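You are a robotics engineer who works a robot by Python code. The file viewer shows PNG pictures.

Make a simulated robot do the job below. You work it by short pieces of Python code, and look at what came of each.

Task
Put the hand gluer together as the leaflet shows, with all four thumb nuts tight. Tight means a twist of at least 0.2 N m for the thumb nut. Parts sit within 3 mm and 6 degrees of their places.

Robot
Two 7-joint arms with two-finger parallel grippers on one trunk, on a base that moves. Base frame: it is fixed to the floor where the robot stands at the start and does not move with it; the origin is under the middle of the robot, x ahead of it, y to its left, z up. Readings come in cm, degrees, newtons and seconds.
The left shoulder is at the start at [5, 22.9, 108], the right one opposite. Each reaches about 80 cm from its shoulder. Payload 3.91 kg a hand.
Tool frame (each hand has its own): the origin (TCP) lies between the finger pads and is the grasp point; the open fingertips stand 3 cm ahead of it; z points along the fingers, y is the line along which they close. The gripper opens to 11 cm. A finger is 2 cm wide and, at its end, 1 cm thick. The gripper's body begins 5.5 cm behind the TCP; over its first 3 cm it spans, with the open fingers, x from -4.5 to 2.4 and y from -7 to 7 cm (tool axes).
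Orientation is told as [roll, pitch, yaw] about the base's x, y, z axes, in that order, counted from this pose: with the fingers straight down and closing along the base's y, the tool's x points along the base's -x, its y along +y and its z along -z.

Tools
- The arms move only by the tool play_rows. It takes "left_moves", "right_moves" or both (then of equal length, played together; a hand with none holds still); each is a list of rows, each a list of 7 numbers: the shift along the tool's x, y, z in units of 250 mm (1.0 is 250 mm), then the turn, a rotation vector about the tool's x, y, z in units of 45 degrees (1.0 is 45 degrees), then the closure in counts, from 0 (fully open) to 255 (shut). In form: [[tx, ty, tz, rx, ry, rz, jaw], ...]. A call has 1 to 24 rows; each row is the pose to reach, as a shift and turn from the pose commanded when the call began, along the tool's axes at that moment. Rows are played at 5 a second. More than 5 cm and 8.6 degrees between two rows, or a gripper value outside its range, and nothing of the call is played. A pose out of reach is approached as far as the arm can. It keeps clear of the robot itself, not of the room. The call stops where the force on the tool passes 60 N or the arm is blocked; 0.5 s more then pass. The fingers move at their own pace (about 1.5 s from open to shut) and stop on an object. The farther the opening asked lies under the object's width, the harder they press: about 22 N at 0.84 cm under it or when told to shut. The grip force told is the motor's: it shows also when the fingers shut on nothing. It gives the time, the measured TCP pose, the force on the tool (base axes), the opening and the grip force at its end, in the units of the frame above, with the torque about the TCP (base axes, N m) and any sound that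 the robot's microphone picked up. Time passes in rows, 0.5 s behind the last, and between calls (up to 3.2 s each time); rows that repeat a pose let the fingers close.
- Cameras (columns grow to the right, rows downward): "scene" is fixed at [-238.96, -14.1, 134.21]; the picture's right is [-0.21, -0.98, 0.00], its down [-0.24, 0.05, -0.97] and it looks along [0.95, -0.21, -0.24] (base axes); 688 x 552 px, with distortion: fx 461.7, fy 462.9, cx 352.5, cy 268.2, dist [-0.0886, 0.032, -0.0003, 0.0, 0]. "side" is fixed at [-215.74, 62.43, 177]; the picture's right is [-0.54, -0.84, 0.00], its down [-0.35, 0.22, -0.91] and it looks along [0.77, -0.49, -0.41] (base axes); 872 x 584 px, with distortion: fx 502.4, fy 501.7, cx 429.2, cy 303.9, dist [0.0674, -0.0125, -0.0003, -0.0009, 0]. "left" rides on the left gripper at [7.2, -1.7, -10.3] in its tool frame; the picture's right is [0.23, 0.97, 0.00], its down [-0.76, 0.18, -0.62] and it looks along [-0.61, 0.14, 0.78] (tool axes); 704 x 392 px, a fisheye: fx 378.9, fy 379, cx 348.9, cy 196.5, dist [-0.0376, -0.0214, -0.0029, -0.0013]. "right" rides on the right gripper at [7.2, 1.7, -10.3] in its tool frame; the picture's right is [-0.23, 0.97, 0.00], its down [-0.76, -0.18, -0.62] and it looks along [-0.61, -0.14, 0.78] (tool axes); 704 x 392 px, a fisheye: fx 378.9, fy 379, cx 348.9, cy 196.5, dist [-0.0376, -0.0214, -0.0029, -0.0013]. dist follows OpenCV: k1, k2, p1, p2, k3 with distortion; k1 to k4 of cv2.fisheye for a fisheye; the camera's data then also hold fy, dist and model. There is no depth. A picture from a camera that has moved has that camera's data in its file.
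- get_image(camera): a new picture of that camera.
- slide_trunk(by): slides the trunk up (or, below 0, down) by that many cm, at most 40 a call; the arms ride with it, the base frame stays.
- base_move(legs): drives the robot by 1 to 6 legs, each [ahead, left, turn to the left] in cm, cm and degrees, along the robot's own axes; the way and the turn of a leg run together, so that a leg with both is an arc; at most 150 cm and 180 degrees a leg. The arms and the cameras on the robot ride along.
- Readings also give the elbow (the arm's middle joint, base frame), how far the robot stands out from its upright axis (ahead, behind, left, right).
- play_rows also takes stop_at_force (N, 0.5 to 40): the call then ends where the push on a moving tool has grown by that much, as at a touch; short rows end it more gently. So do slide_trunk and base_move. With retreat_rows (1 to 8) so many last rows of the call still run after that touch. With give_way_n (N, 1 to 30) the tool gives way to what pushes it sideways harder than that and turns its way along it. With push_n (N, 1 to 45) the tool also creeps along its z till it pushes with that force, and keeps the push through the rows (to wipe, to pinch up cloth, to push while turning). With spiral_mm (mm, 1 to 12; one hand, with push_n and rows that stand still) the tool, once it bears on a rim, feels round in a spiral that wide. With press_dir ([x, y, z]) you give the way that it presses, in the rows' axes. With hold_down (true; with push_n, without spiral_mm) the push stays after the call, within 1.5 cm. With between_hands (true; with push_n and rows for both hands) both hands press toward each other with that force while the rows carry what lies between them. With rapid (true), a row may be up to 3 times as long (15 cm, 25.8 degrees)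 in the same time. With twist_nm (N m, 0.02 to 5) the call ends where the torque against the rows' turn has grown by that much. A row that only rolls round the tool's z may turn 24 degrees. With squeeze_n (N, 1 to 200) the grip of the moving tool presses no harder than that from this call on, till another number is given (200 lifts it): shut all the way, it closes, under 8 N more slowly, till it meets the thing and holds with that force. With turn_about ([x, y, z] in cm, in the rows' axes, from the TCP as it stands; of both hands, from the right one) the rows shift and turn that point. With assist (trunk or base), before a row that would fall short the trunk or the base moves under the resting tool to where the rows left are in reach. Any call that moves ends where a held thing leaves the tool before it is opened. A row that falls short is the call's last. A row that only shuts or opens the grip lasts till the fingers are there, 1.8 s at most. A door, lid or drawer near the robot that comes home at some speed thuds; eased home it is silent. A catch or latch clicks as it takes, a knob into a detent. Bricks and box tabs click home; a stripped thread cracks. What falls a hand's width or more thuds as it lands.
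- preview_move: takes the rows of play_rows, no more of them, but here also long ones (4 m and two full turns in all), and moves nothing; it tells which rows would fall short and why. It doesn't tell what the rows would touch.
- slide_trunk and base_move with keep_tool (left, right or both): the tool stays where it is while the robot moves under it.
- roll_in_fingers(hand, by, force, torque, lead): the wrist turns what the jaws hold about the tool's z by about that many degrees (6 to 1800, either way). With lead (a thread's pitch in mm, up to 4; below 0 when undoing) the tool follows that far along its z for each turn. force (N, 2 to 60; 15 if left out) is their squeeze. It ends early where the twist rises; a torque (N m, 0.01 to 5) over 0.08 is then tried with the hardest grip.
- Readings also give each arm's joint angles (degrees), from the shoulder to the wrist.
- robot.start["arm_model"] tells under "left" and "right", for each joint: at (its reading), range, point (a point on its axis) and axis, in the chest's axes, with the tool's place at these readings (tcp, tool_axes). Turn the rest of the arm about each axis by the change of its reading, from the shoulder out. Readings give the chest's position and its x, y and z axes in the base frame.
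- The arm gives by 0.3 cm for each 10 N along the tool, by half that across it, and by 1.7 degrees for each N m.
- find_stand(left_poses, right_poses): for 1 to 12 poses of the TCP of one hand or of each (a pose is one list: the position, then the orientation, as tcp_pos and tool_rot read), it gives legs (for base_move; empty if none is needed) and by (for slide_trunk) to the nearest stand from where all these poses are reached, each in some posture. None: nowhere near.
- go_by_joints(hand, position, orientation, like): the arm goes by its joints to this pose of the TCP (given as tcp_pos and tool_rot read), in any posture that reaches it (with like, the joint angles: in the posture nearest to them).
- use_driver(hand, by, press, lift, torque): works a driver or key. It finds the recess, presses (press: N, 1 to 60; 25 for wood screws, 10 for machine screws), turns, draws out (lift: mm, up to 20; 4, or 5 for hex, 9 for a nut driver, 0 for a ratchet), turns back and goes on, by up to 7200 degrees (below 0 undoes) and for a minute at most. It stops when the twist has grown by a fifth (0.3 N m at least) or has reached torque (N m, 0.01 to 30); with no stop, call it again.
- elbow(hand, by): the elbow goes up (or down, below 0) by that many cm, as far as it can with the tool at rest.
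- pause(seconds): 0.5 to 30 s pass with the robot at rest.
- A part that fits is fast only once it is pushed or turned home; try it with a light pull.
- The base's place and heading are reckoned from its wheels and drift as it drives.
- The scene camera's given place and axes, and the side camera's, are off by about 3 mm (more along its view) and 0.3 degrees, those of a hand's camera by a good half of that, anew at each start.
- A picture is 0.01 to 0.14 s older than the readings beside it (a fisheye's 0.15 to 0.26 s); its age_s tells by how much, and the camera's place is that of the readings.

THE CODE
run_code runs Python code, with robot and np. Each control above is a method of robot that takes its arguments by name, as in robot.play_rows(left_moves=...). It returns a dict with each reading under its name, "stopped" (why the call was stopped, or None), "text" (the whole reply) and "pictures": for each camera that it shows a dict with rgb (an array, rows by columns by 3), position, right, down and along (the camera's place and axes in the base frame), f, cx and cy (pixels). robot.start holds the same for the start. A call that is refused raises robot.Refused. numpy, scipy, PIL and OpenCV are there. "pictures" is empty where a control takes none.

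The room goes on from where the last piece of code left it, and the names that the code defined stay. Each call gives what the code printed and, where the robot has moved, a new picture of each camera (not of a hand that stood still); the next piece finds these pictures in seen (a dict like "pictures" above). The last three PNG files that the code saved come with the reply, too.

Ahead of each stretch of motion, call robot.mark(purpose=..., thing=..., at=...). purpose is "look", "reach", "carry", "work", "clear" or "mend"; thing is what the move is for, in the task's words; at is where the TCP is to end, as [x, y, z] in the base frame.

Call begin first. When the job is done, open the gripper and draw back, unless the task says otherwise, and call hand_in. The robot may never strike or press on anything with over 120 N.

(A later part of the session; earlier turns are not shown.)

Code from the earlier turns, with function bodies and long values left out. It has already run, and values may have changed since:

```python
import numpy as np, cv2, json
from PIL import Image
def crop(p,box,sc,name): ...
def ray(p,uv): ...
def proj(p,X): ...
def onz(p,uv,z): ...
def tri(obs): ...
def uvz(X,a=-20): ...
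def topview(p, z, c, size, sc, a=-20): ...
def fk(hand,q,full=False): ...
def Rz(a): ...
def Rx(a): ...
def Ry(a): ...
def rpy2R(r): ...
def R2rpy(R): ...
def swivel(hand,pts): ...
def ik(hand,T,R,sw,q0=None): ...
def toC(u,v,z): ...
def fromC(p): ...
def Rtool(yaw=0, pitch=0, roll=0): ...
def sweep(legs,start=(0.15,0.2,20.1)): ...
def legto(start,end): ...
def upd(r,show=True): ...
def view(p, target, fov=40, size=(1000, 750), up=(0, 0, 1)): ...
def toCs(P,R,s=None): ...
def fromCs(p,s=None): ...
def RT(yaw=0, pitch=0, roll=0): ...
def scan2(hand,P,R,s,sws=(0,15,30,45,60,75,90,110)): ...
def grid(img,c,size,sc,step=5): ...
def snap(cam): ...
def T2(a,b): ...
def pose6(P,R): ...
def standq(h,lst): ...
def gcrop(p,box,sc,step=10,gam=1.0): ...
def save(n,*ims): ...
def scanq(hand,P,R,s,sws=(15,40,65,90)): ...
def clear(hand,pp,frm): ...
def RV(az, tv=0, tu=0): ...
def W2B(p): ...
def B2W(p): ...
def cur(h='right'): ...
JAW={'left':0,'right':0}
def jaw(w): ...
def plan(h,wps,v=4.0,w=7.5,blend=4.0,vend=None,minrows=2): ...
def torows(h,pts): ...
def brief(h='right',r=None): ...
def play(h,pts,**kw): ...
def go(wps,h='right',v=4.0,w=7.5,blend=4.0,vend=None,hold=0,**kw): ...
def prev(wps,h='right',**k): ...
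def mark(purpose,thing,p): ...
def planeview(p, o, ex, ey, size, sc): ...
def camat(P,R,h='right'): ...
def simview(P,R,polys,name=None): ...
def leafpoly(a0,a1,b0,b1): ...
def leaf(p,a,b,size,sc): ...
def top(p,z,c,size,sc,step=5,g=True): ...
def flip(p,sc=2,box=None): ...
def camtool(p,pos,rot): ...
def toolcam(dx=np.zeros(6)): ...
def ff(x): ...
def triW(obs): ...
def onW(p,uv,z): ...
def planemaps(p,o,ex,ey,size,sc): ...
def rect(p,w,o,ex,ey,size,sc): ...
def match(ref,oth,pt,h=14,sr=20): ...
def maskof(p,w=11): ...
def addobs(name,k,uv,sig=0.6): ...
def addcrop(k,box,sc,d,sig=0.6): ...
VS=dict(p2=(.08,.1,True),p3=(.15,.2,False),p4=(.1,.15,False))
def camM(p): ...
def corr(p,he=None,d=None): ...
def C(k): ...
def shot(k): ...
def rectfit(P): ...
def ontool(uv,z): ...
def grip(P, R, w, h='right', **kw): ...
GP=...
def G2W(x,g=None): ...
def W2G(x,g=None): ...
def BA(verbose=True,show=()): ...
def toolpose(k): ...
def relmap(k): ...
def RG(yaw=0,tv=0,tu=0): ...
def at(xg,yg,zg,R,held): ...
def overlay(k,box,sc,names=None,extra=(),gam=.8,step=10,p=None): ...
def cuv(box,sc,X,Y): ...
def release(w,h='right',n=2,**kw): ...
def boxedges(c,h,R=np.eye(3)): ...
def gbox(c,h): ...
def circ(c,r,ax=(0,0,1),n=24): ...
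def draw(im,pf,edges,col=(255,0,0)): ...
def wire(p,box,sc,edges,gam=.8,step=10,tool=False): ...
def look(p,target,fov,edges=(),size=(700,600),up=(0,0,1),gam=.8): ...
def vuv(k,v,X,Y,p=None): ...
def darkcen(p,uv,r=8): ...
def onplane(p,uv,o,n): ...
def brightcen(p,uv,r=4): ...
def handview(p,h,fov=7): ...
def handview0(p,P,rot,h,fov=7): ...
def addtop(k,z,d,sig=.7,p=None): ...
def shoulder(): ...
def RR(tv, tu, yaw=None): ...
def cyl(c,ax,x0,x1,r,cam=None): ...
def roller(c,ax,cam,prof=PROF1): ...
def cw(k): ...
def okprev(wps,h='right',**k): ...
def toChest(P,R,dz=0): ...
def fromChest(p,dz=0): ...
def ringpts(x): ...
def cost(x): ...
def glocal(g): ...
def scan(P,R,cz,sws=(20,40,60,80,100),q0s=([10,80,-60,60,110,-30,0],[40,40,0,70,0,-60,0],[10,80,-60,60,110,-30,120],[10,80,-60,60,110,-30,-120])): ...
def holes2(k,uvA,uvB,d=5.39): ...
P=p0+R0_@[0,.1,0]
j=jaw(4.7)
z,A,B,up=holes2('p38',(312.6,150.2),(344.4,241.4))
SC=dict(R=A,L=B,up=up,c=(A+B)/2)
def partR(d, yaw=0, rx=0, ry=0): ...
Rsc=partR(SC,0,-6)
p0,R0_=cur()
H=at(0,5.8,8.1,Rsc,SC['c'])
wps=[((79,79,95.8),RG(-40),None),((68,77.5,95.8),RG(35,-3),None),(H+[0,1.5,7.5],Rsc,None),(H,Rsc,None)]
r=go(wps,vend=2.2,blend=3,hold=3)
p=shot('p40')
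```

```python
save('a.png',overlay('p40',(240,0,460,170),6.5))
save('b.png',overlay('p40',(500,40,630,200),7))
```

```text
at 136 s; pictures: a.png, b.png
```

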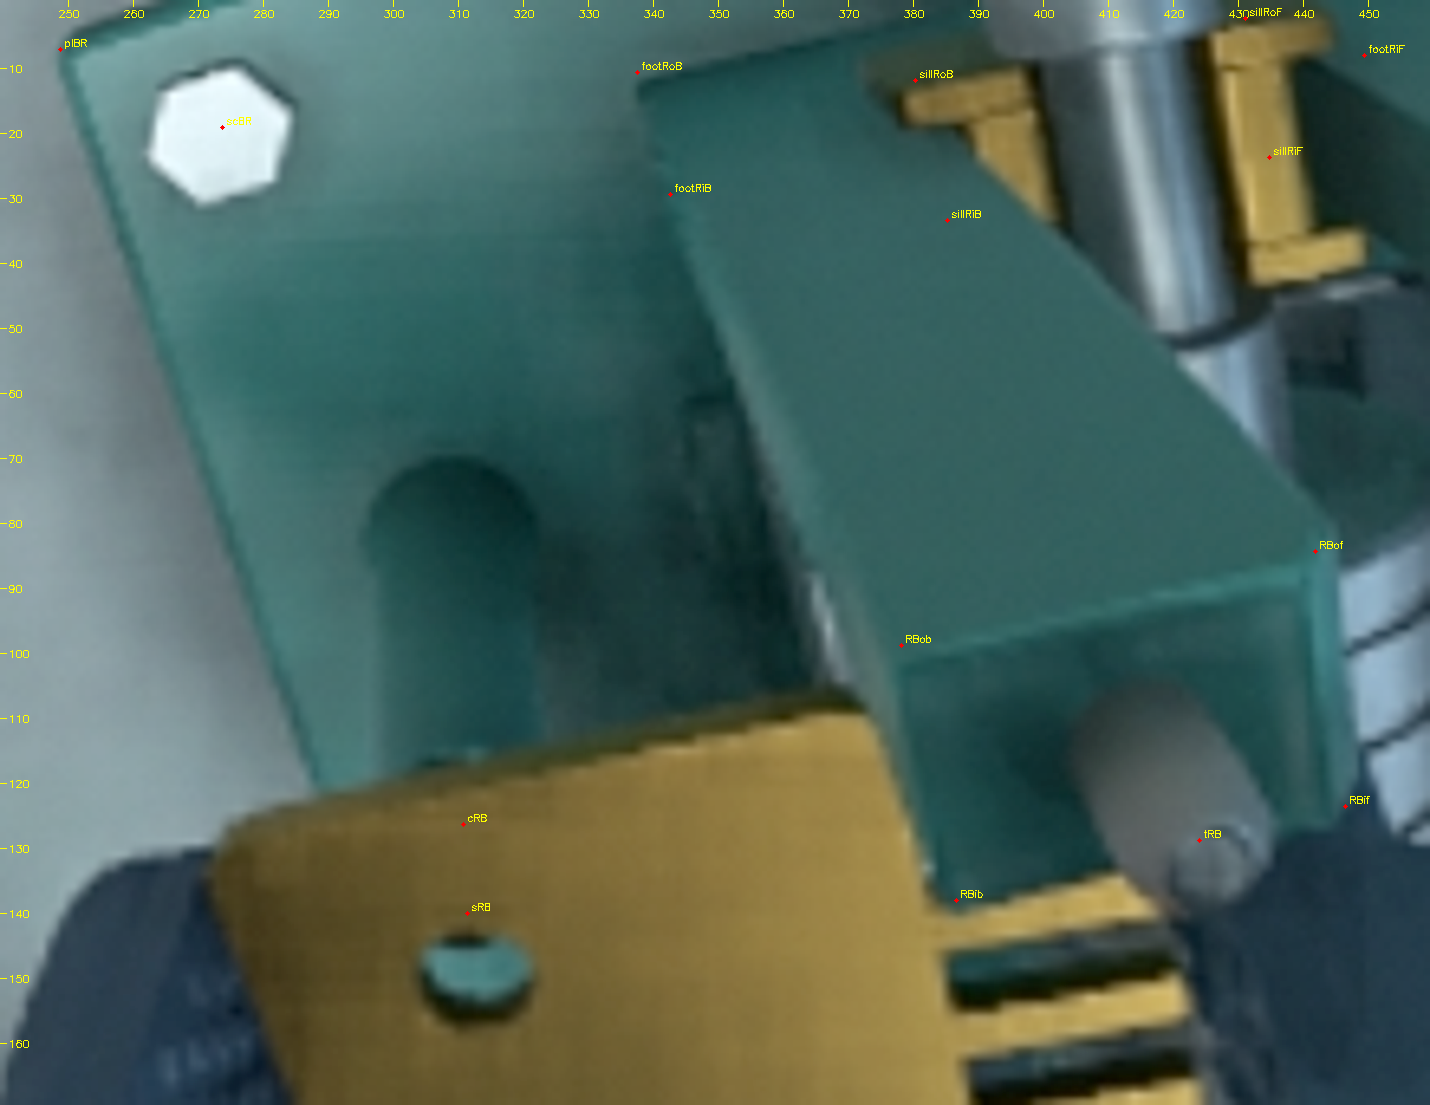

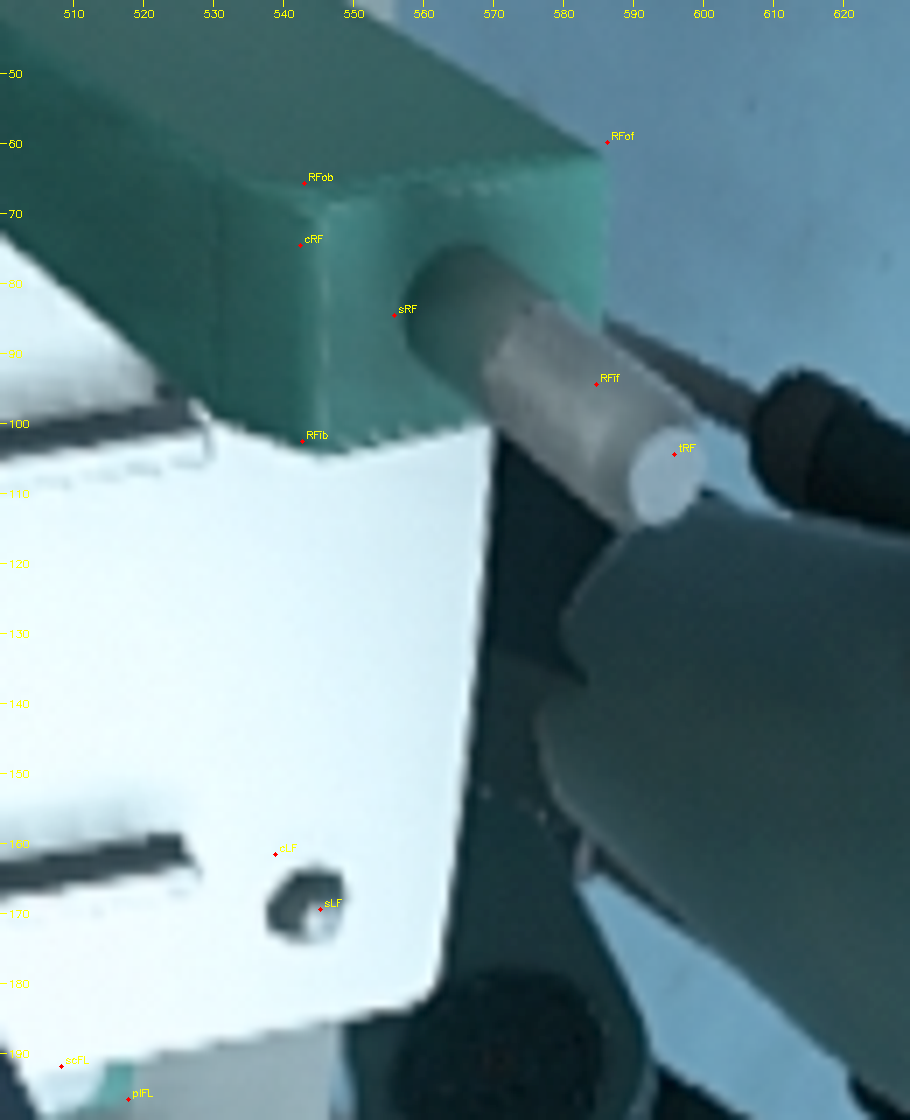

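```python
k='p40';VS[k]=(.11,.18,False)
addcrop(k,(240,0),6.5,dict(scBR=(221,135),plBR=(58,58),footRoB=(638,88),RBob=(897,657),RBof=(1315,567),RBib=(946,916),tRB=(1215,867)))
addcrop(k,(500,40),7,dict(RFof=(607,155),RFob=(313,200),RFib=(313,457),tRF=(667,477),sLF=(320,922)))
HE,DV,XP=BA(False,());print(DV[k],{a:round(b,2) for a,b in GP.items()})
pt,Rt=toolpose(k);p=C(k)
for s in 'LR': print(s,W2G(pt+Rt@SC[s]))
print('up',Rz(-GP['yaw'])@Rt@SC['up'])
for y in(2.8,3.8,4.1): print('finger',W2G(pt+Rt@[0,y,3]))
def pins(p):
    cam=B2W(p['position']);E=[]
    for sx in(-1,1):
        for sy in(-1,1):
            c=G2W([sx*GP['sx'],sy*GP['sy'],0]);E+=cyl(c,(0,0,1),0,5.78,.7,cam)+cyl(c,(0,0,1),5.78,7.03 if sx>0 else 6.55,.28,cam)
    return E
save('a.png',wire(p,(260,50,580,260),4.5,pins(p)))
```

```text
[ 0.01 -0.02 -0.05 -0.06 -0.1   0.06] {'u': 57.35, 'v': 70.29, 'z': 76.8, 'yaw': -1.23, 'a': 5.8, 't': 0.58, 'yi': 1.52, 'yo': 3.16, 'H': 12.5, 'sill': 2.87, 'hF': 14.01, 'hB': 13.45, 'sx': 2.69, 'sy': 5.8, 'sL': 6.54, 'sR': 7.02, 'rx': -8.81, 'ry': 3.11, 'rh': 6.44, 'px0': -10.77, 'px1': 8.07, 'py': 7.72, 'cx0': -9.61, 'cx1': 6.98, 'cy': 6.58, 'ch': 0.33, 'ys': 1.29, 'sH': 5.77}
L [-2.58  5.74  7.88]
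R [2.81 5.72 7.91]
up [-0.    0.1   0.99]
finger [2.87 1.45 7.76]
finger [2.87 0.45 7.86]
finger [2.87 0.15 7.89]
at 136 s; pictures: a.png
```

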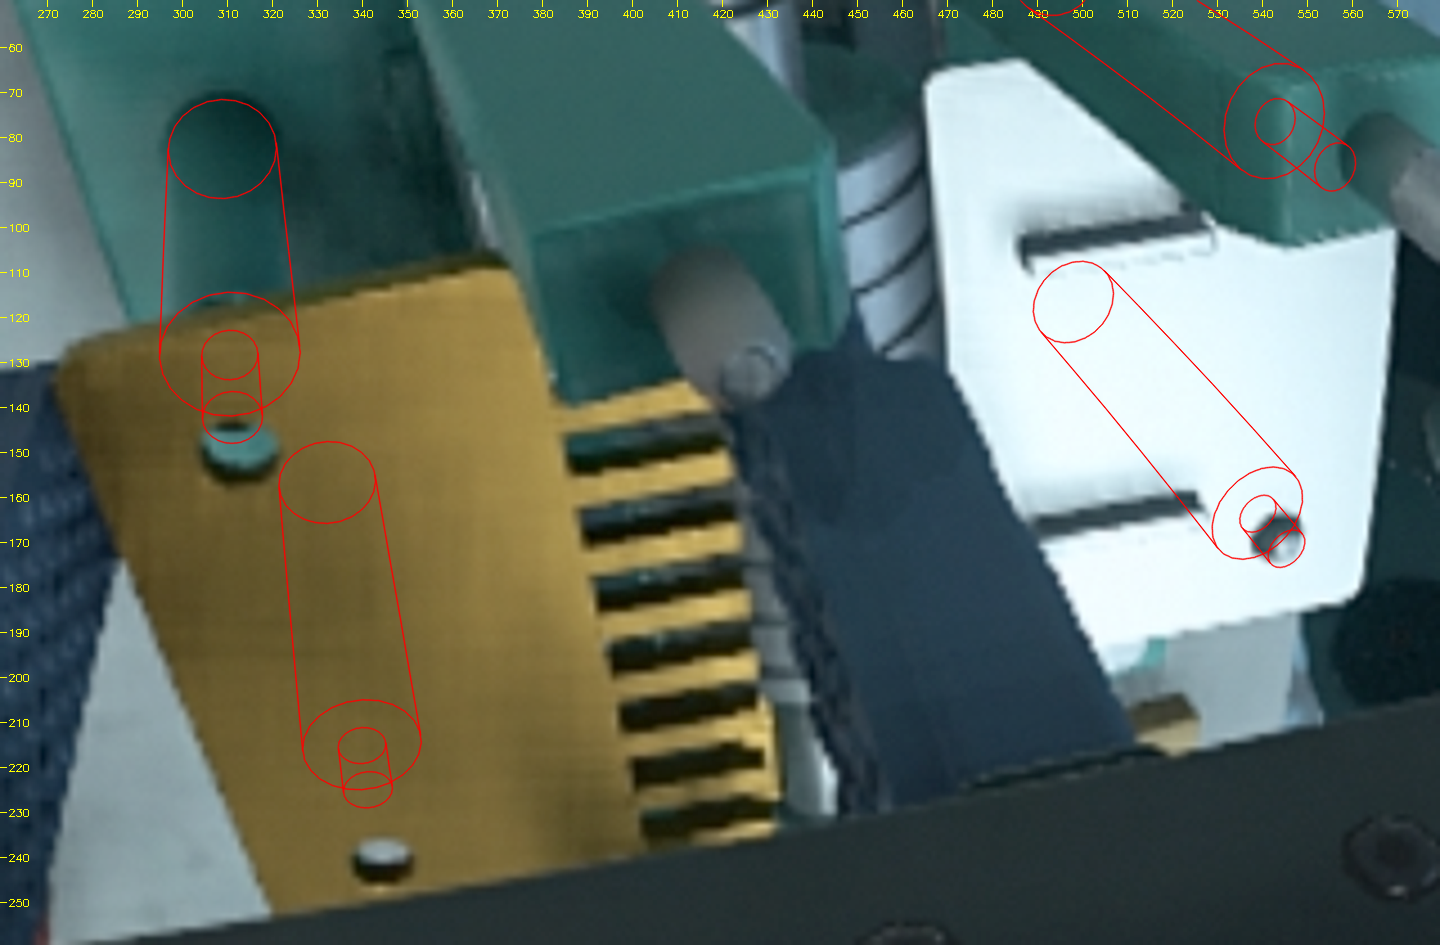

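```python
m=relmap('p40');pt,Rt=toolpose('p40')
A=m(at(0,5.82,7.6,Rt,SC['c']),Rt);B=m(at(0,5.82,6.48,Rt,SC['c']),Rt)
wps=[(A[0],A[1],None),(B[0],B[1],None)]
if okprev(wps,v=.3,blend=.15):
    mark('carry','scraper',B[0]);r=go(wps,v=.3,blend=.15,stop_at_force=3,hold=2)
    p=shot('p41');pt,Rt=toolpose('p41');print(W2G(pt+Rt@SC['c']));save('a.png',gcrop(p,(260,50,580,270),4.5))
```

```text
7 rows: every row is in reach
t 137.9 stop None | p [60.13 74.91 86.18] rpy [ 5.7 -1.2 88.4] F [-0.8 -0.4 -0.8] M [ 0.01 -0.03  0.  ] w 5.61 g 20.6
   q [-9.4, 81.5, -19.9, 95.2, 82.1, -66.3, -59.8] elbow [ 72.5  53.1 119.5] chest z 125.06
   >> right_mean force: [-0.23, -0.53, -1.45]
   >> right joints allow a turn about the tool's z of: [270.0, -110.0]
p41 cam in tool [  7.25   1.62 -10.28] rot [-0.03  0.08  0.05]
[-0.1   5.88  6.65]
at 138 s; pictures: scene, right, side, a.png
```

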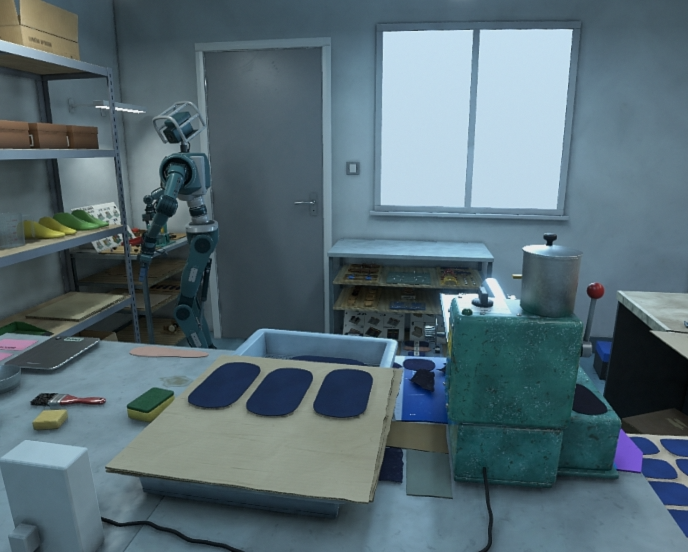

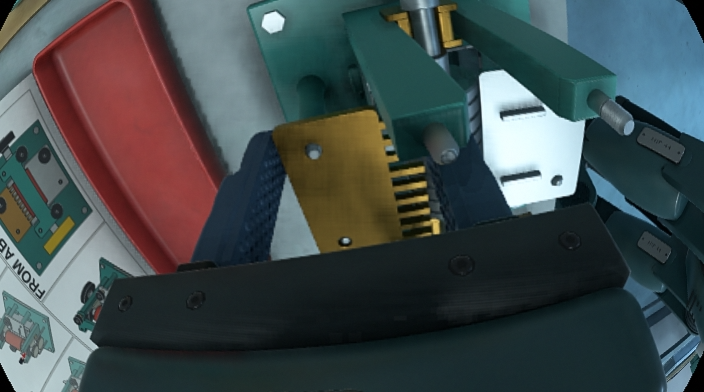

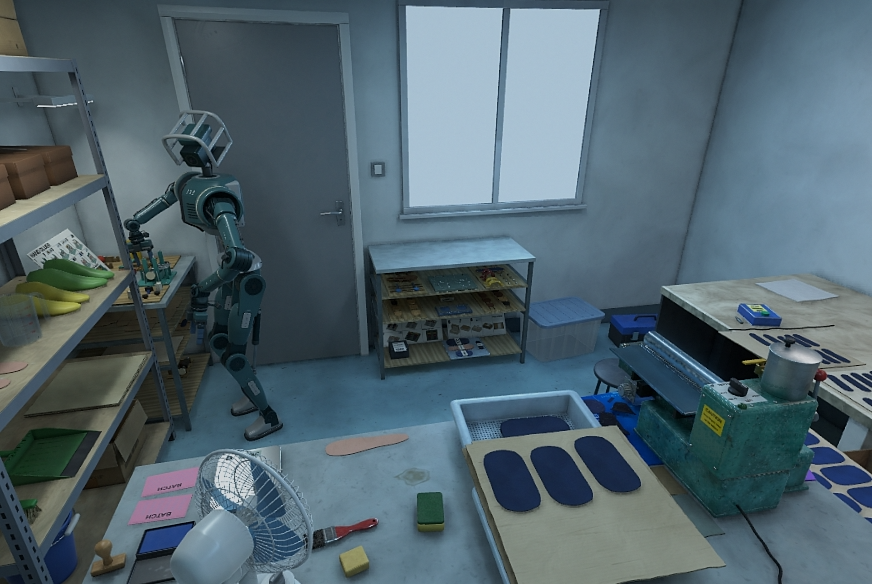

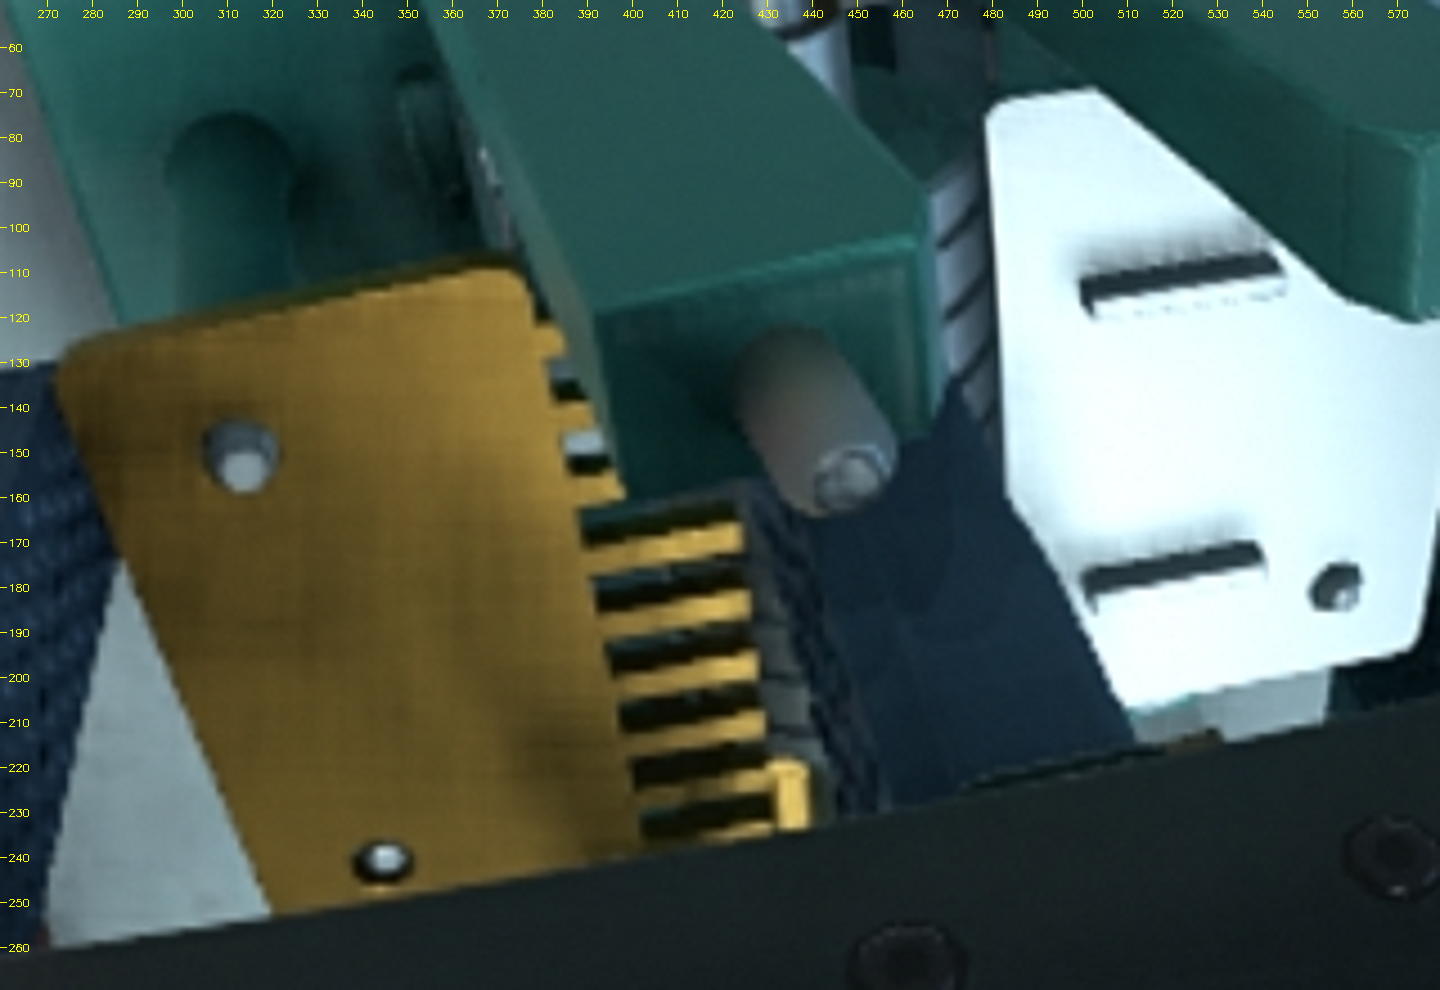

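```python
p0,R0_=cur();P=p0+[0,0,-.12]
mark('carry','scraper',P)
r=play('right',[(P,R0_,JAW['right']),(P,R0_,jaw(6.3)),(P,R0_,jaw(6.3)),(P,R0_,jaw(6.3))])
p=shot('p42');save('a.png',gcrop(p,(260,50,580,270),4.5))
ims=[look(C(k),(42.26,76.38,77.8),14,size=(380,380),gam=.55)[0] for k in('p10','p11','p33','p34')]
ims2=[look(C(k),c,14,size=(380,380),gam=.55)[0] for k,c in(('p6',(33.18,86.63,77.8)),('p7',(33.18,86.63,77.8)),('p15',(42.26,76.38,77.8)),('p5',(31.6,64.5,77.8)))]
Image.fromarray(np.vstack([np.hstack(ims),np.hstack(ims2)])).save('b.png')
```

```text
t 139.0 stop None | p [60.15 74.92 85.99] rpy [ 5.7 -1.3 88.9] F [-0.1 -0.5  0.4] M [-0.03  0.02  0.  ] w 6.32 g 0.1
   q [-9.1, 81.0, -20.1, 95.0, 81.7, -66.4, -60.2] elbow [ 72.4  53.1 119.3] chest z 125.06
   >> right_mean force: [-0.28, 0.15, 0.13]
   >> right joints allow a turn about the tool's z of: [270.0, -110.0]
p42 cam in tool [  7.39   1.65 -10.36] rot [0.01 0.2  0.22]
at 139 s; pictures: scene, right, side, a.png, b.png
```

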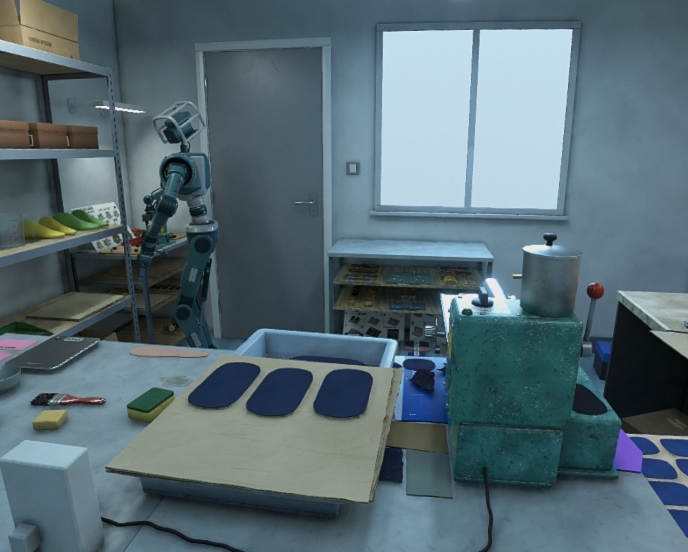

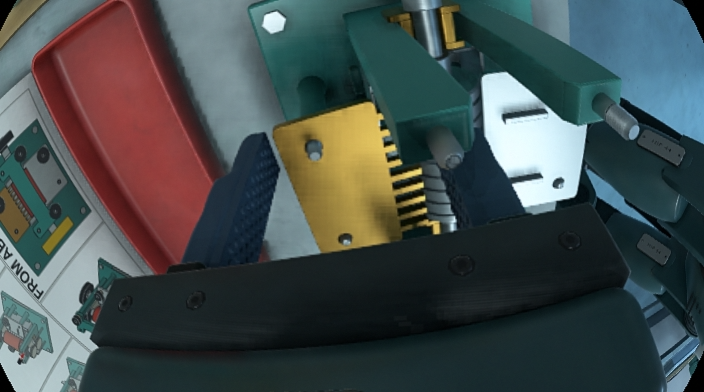

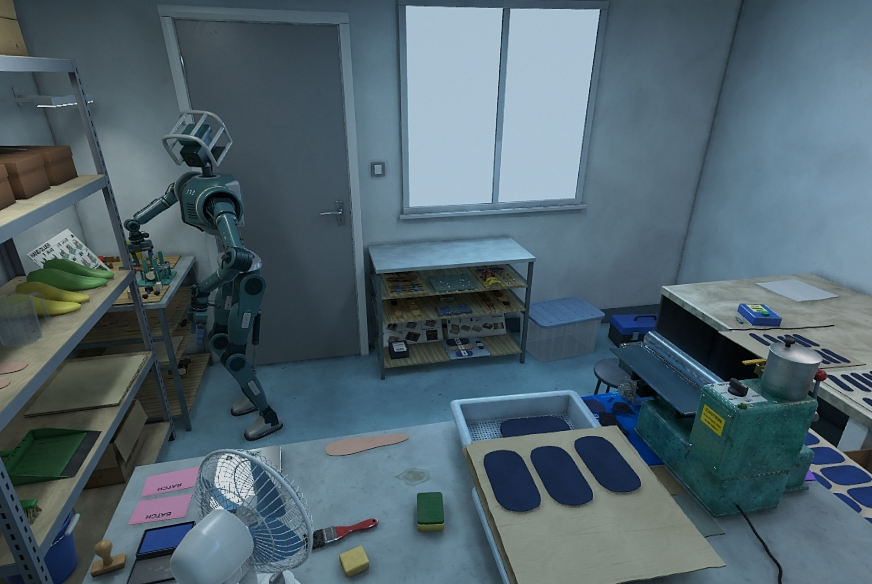

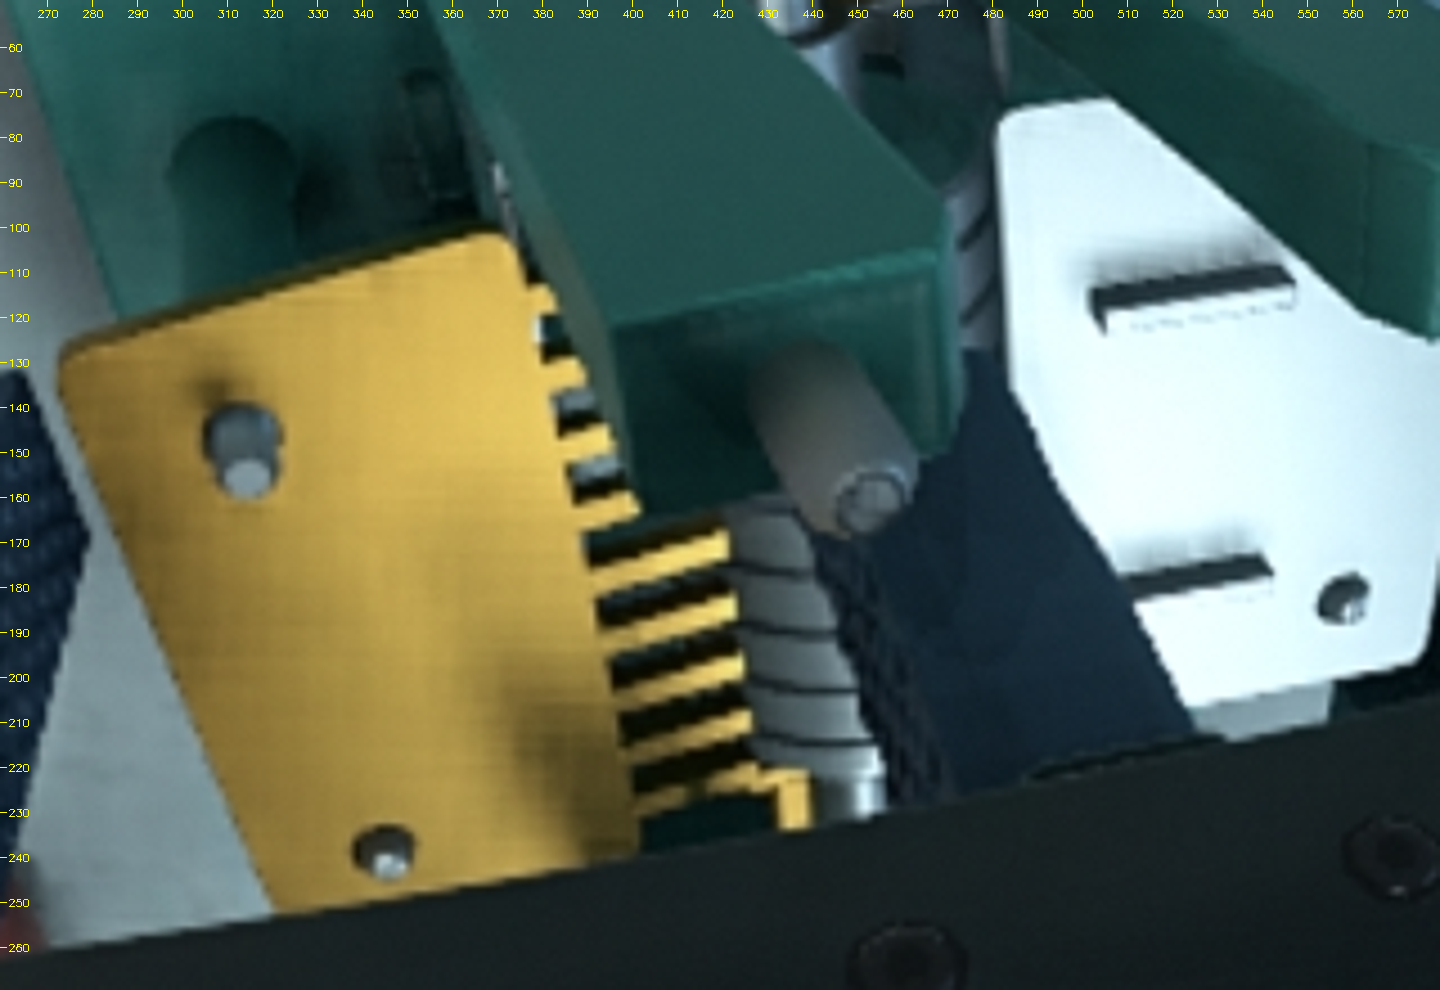

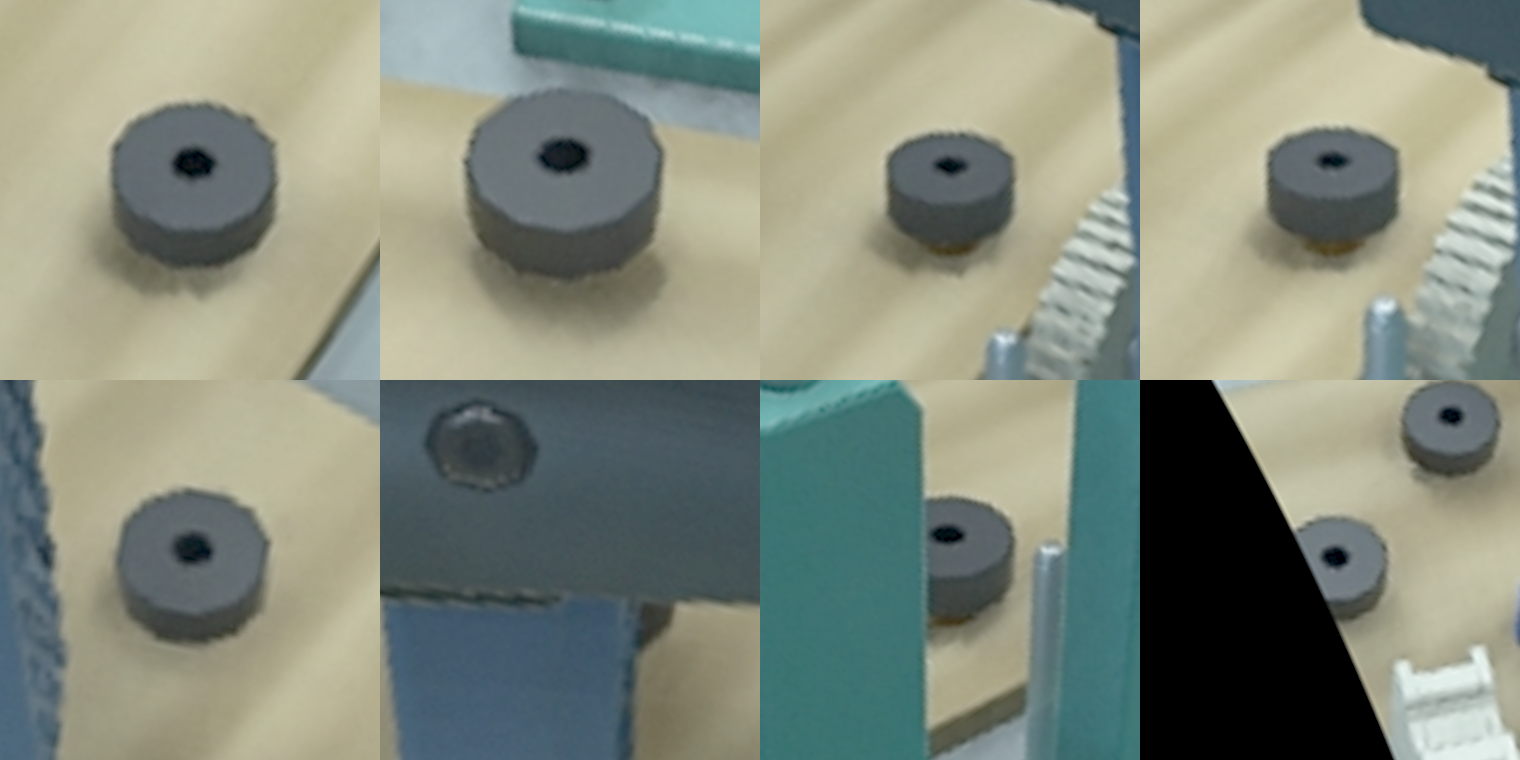

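```python
tc=toolcam(HE)
def onx(uv,x):
    d=ray(tc,uv);c=tc['position'];return c+d*(x-c[0])/d[0]
for x in(1.0,.6):
    print('x',x)
    for uv in((431,97),(445,93),(457,97),(471,124),(488,126),(505,157),(520,181),(535,212)): print('  ',uv,onx(uv,x)-[0,6.91/2,0])
print('left finger')
for uv in((258,134),(243,136),(236,143),(226,171),(207,181),(190,225),(174,264)): print('  ',uv,onx(uv,.9)+[0,6.91/2,0])
save('a.png',gcrop(C('p35'),(150,80,580,290),3.5,gam=.6))
# nut model
for k in('p10','p11','p33','p34'):
    pass
print(XP['n3'],XP['n1'],XP['n2'],XP['n4'])
ims=[top(C(k),78.45,(42.26,76.38),(4,4),90,1) for k in('p10','p11','p33','p34')];save('b.png',*ims)
```

```text
x 1.0
   (431, 97) [1.   0.07 2.83]
   (445, 93) [1.   0.67 2.98]
   (457, 97) [1.   1.02 2.46]
   (471, 124) [1.   0.95 0.29]
   (488, 126) [ 1.    1.45 -0.02]
   (505, 157) [ 1.    1.39 -1.85]
   (520, 181) [ 1.    1.42 -3.01]
   (535, 212) [ 1.    1.37 -4.23]
x 0.6
   (431, 97) [0.6  0.19 3.67]
   (445, 93) [0.6  0.82 3.83]
   (457, 97) [0.6  1.2  3.27]
   (471, 124) [0.6  1.12 0.97]
   (488, 126) [0.6  1.65 0.65]
   (505, 157) [ 0.6   1.59 -1.3 ]
   (520, 181) [ 0.6   1.62 -2.54]
   (535, 212) [ 0.6   1.57 -3.84]
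left finger
   (258, 134) [ 0.9  -0.09  2.97]
   (243, 136) [ 0.9  -0.83  3.14]
   (236, 143) [ 0.9  -1.03  2.65]
   (226, 171) [ 0.9  -0.89  0.6 ]
   (207, 181) [ 0.9  -1.59  0.21]
   (190, 225) [ 0.9  -1.46 -2.18]
   (174, 264) [ 0.9  -1.47 -3.85]
(array([42.27, 76.44, 78.39]), array([0.05, 0.05, 0.08])) (array([31.73, 64.58, 78.5 ]), array([0.09, 0.1 , 0.15])) (array([28.55, 68.97, 78.5 ]), array([0.1 , 0.1 , 0.14])) (array([33.21, 86.66, 78.42]), array([0.06, 0.09, 0.09]))
at 139 s; pictures: a.png, b.png
```

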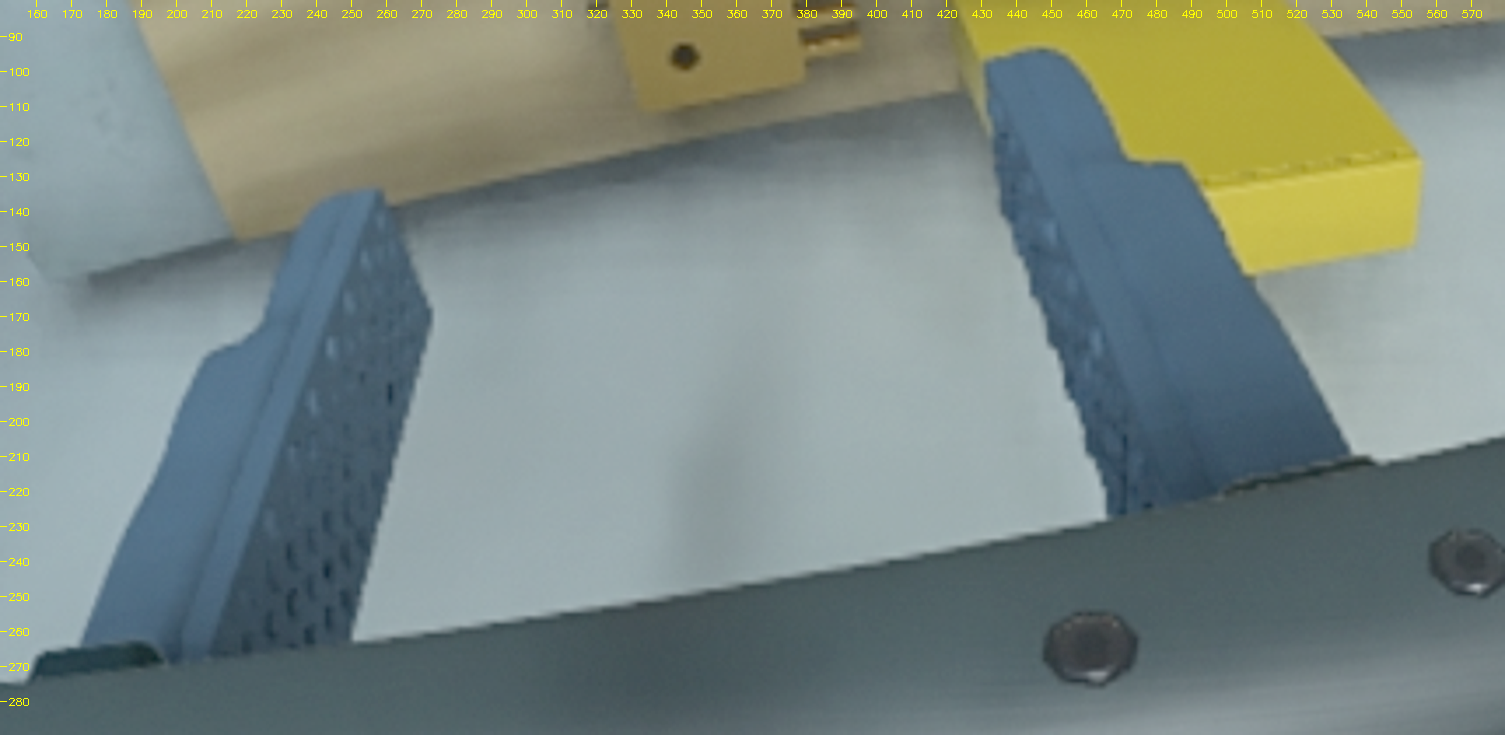

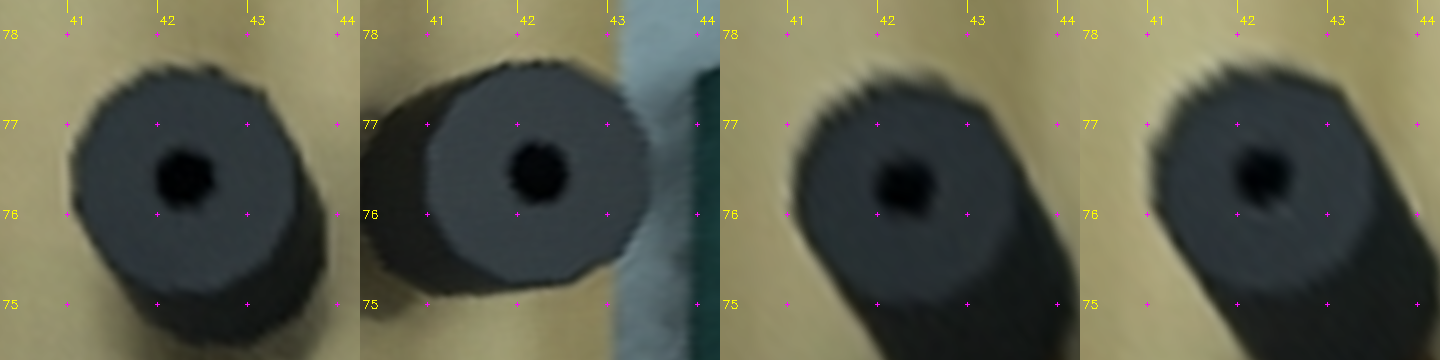

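```python
p0,R0_=cur();N3=np.array([42.27,76.44,78.42]);HN=N3+[0,0,4.3];Rn=RG(0)
wps=[(p0+[0,.5,3.5],None,None),((58,79.8,91.5),RG(75),jaw(5)),((47,79.3,89),RG(15),jaw(3.8)),(HN,Rn,jaw(3.8))]
if okprev(wps,blend=3):
    mark('reach','thumb nut',HN);r=go(wps,blend=3,vend=2.5,hold=3)
    p=shot('p43');print(toolpose('p43'));save('a.png',top(p,78.42,N3[:2],(7,7),110,1))
```

```text
16 rows: every row is in reach
t 143.1 stop None | p [42.33 76.51 82.75] rpy [-0.2  0.5 -1.1] F [ 0.4 -0.4 -0.3] M [-0.    0.03 -0.01] w 3.78 g 0.0
   q [10.4, 46.7, -25.0, 99.3, 46.7, -88.8, 46.5] elbow [ 62.5  54.4 103.6] chest z 125.08
   >> right_mean force: [-0.42, -0.06, -0.19]
   >> right joints allow a turn about the tool's z of: [170.0, -230.0]
p43 cam in tool [  7.27   1.66 -10.2 ] rot [ 0.09 -0.08  0.03]
(array([42.32, 76.47, 82.53]), array([[-0.02, -1.  ,  0.  ],
       [-1.  ,  0.02, -0.01],
       [ 0.01, -0.01, -1.  ]]))
at 143 s; pictures: scene, right, side, a.png
```

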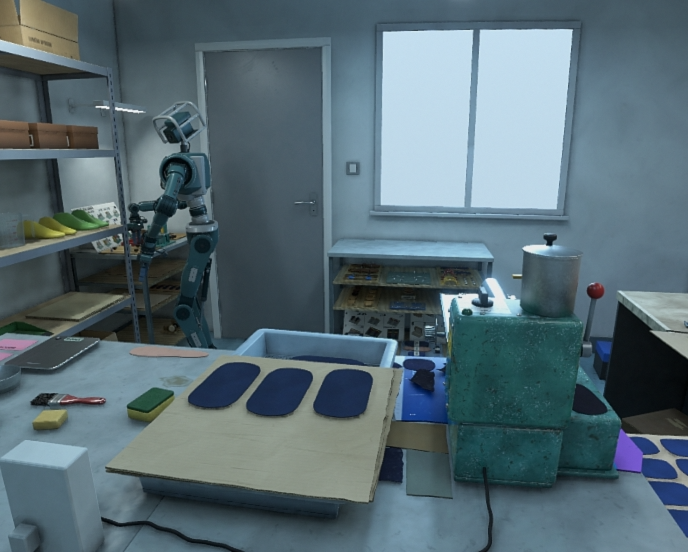

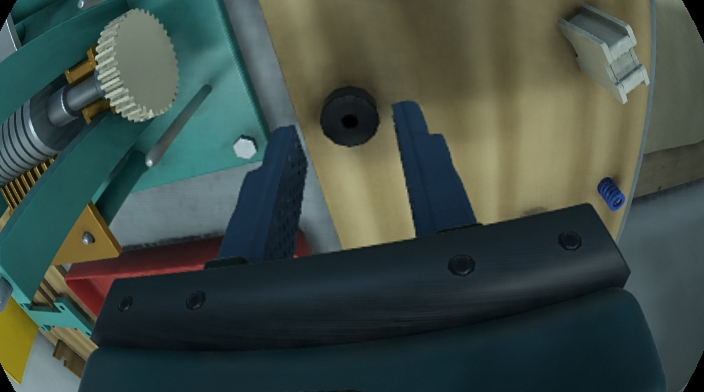

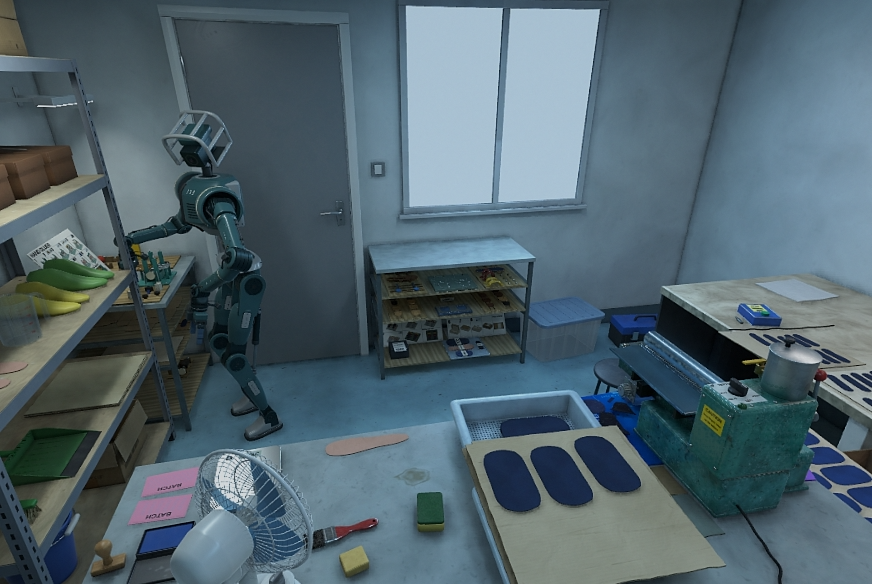

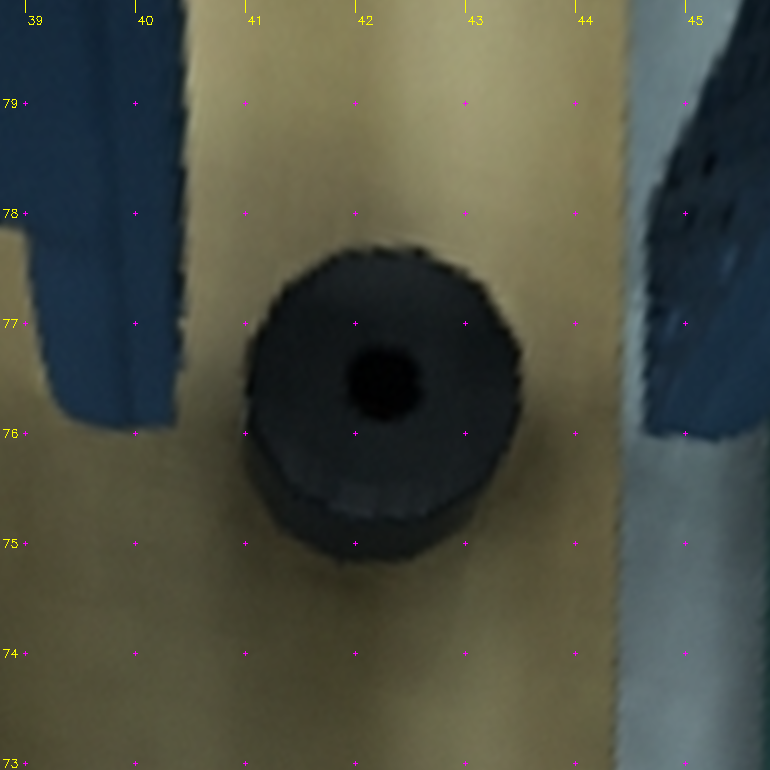

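```python
save('a.png',overlay('p43',(60,0,400,260),4.2))
print(darkcen(C('p43'),(349.5,121.5),10))
```

```text
[349.5  121.13]
at 143 s; pictures: a.png
```

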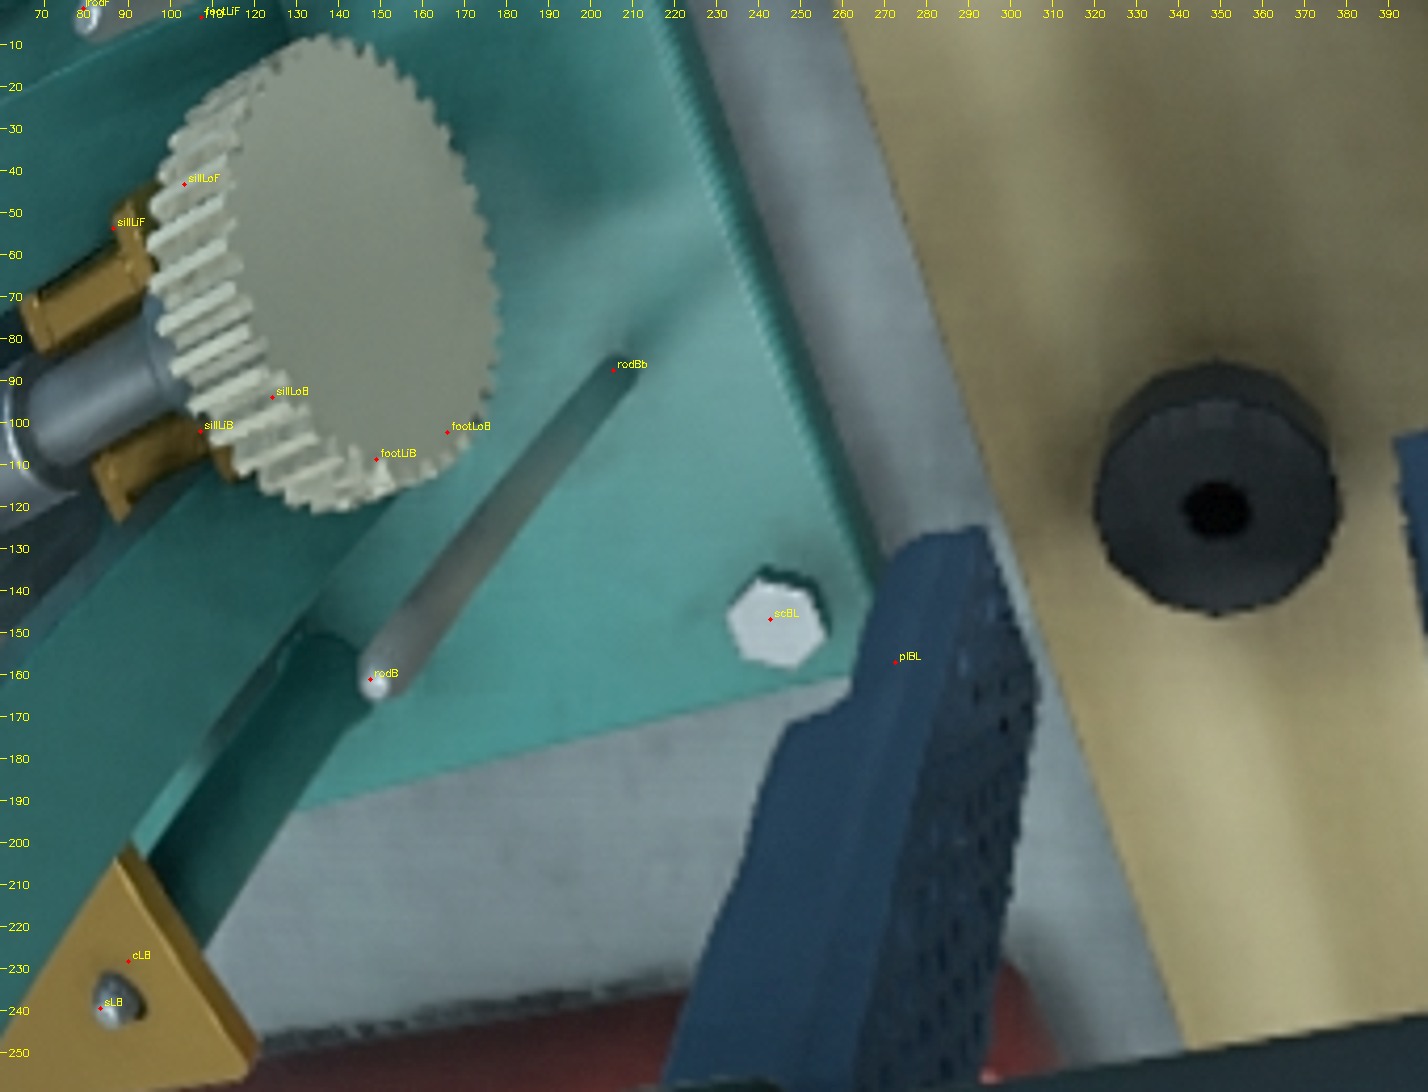

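```python
k='p43';VS[k]=(.11,.18,False)
addcrop(k,(60,0),4.2,dict(scBL=(776,623),rodB=(375,688),rodBb=(620,370),sLB=(107,1010),rodF=(88,22)));addobs('n3',k,(349.5,121.1))
HE,DV,XP=BA(False,());print(DV[k],XP['n3'])
p=C(k);N3=XP['n3'][0];N3=onW(p,(349.5,121.1),N3[2]);print(N3)
m=relmap(k);GN,RN=m((N3[0],N3[1],N3[2]+2.1),RG(0))
wps=[(GN+[0,0,1],RN,None),(GN,RN,None)]
mark('reach','thumb nut',GN);r=go(wps,v=.8,blend=.4,hold=2)
p=shot('p44');print(toolpose('p44'));uv=darkcen(p,proj(toolcam(HE),[0,0,2.1]),10);print(uv,ontool(uv,2.1))
save('a.png',wire(p,(280,80,430,200),8,circ((0,0,2.1),1.26)+circ((0,0,2.1),.32)+circ((0,0,3.15),1.26),tool=True,gam=.55))
```

```text
[-0.06 -0.07  0.02  0.06 -0.14 -0.09] (array([42.27, 76.44, 78.39]), array([0.05, 0.05, 0.08]))
[42.27 76.42 78.39]
t 144.6 stop None | p [42.22 76.54 80.63] rpy [ 0.  -0.3 -1.5] F [-0.4  0.4 -1.5] M [ 0.06 -0.02  0.02] w 3.78 g 0.1
   q [9.9, 45.1, -26.0, 96.4, 44.6, -85.7, 46.0] elbow [ 62.   54.2 103.3] chest z 125.08
   >> right_mean force: [-0.24, 0.12, -0.29]
   >> right joints allow a turn about the tool's z of: [170.0, -230.0]
p44 cam in tool [  7.19   1.77 -10.36] rot [0.09 0.18 0.14]
(array([42.11, 76.54, 80.53]), array([[-0.03, -1.  ,  0.  ],
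       [-1.  ,  0.03,  0.  ],
       [-0.  , -0.  , -1.  ]]))
[345.11 144.46] [ 0.05 -0.07  2.1 ]
at 145 s; pictures: scene, right, side, a.png
```

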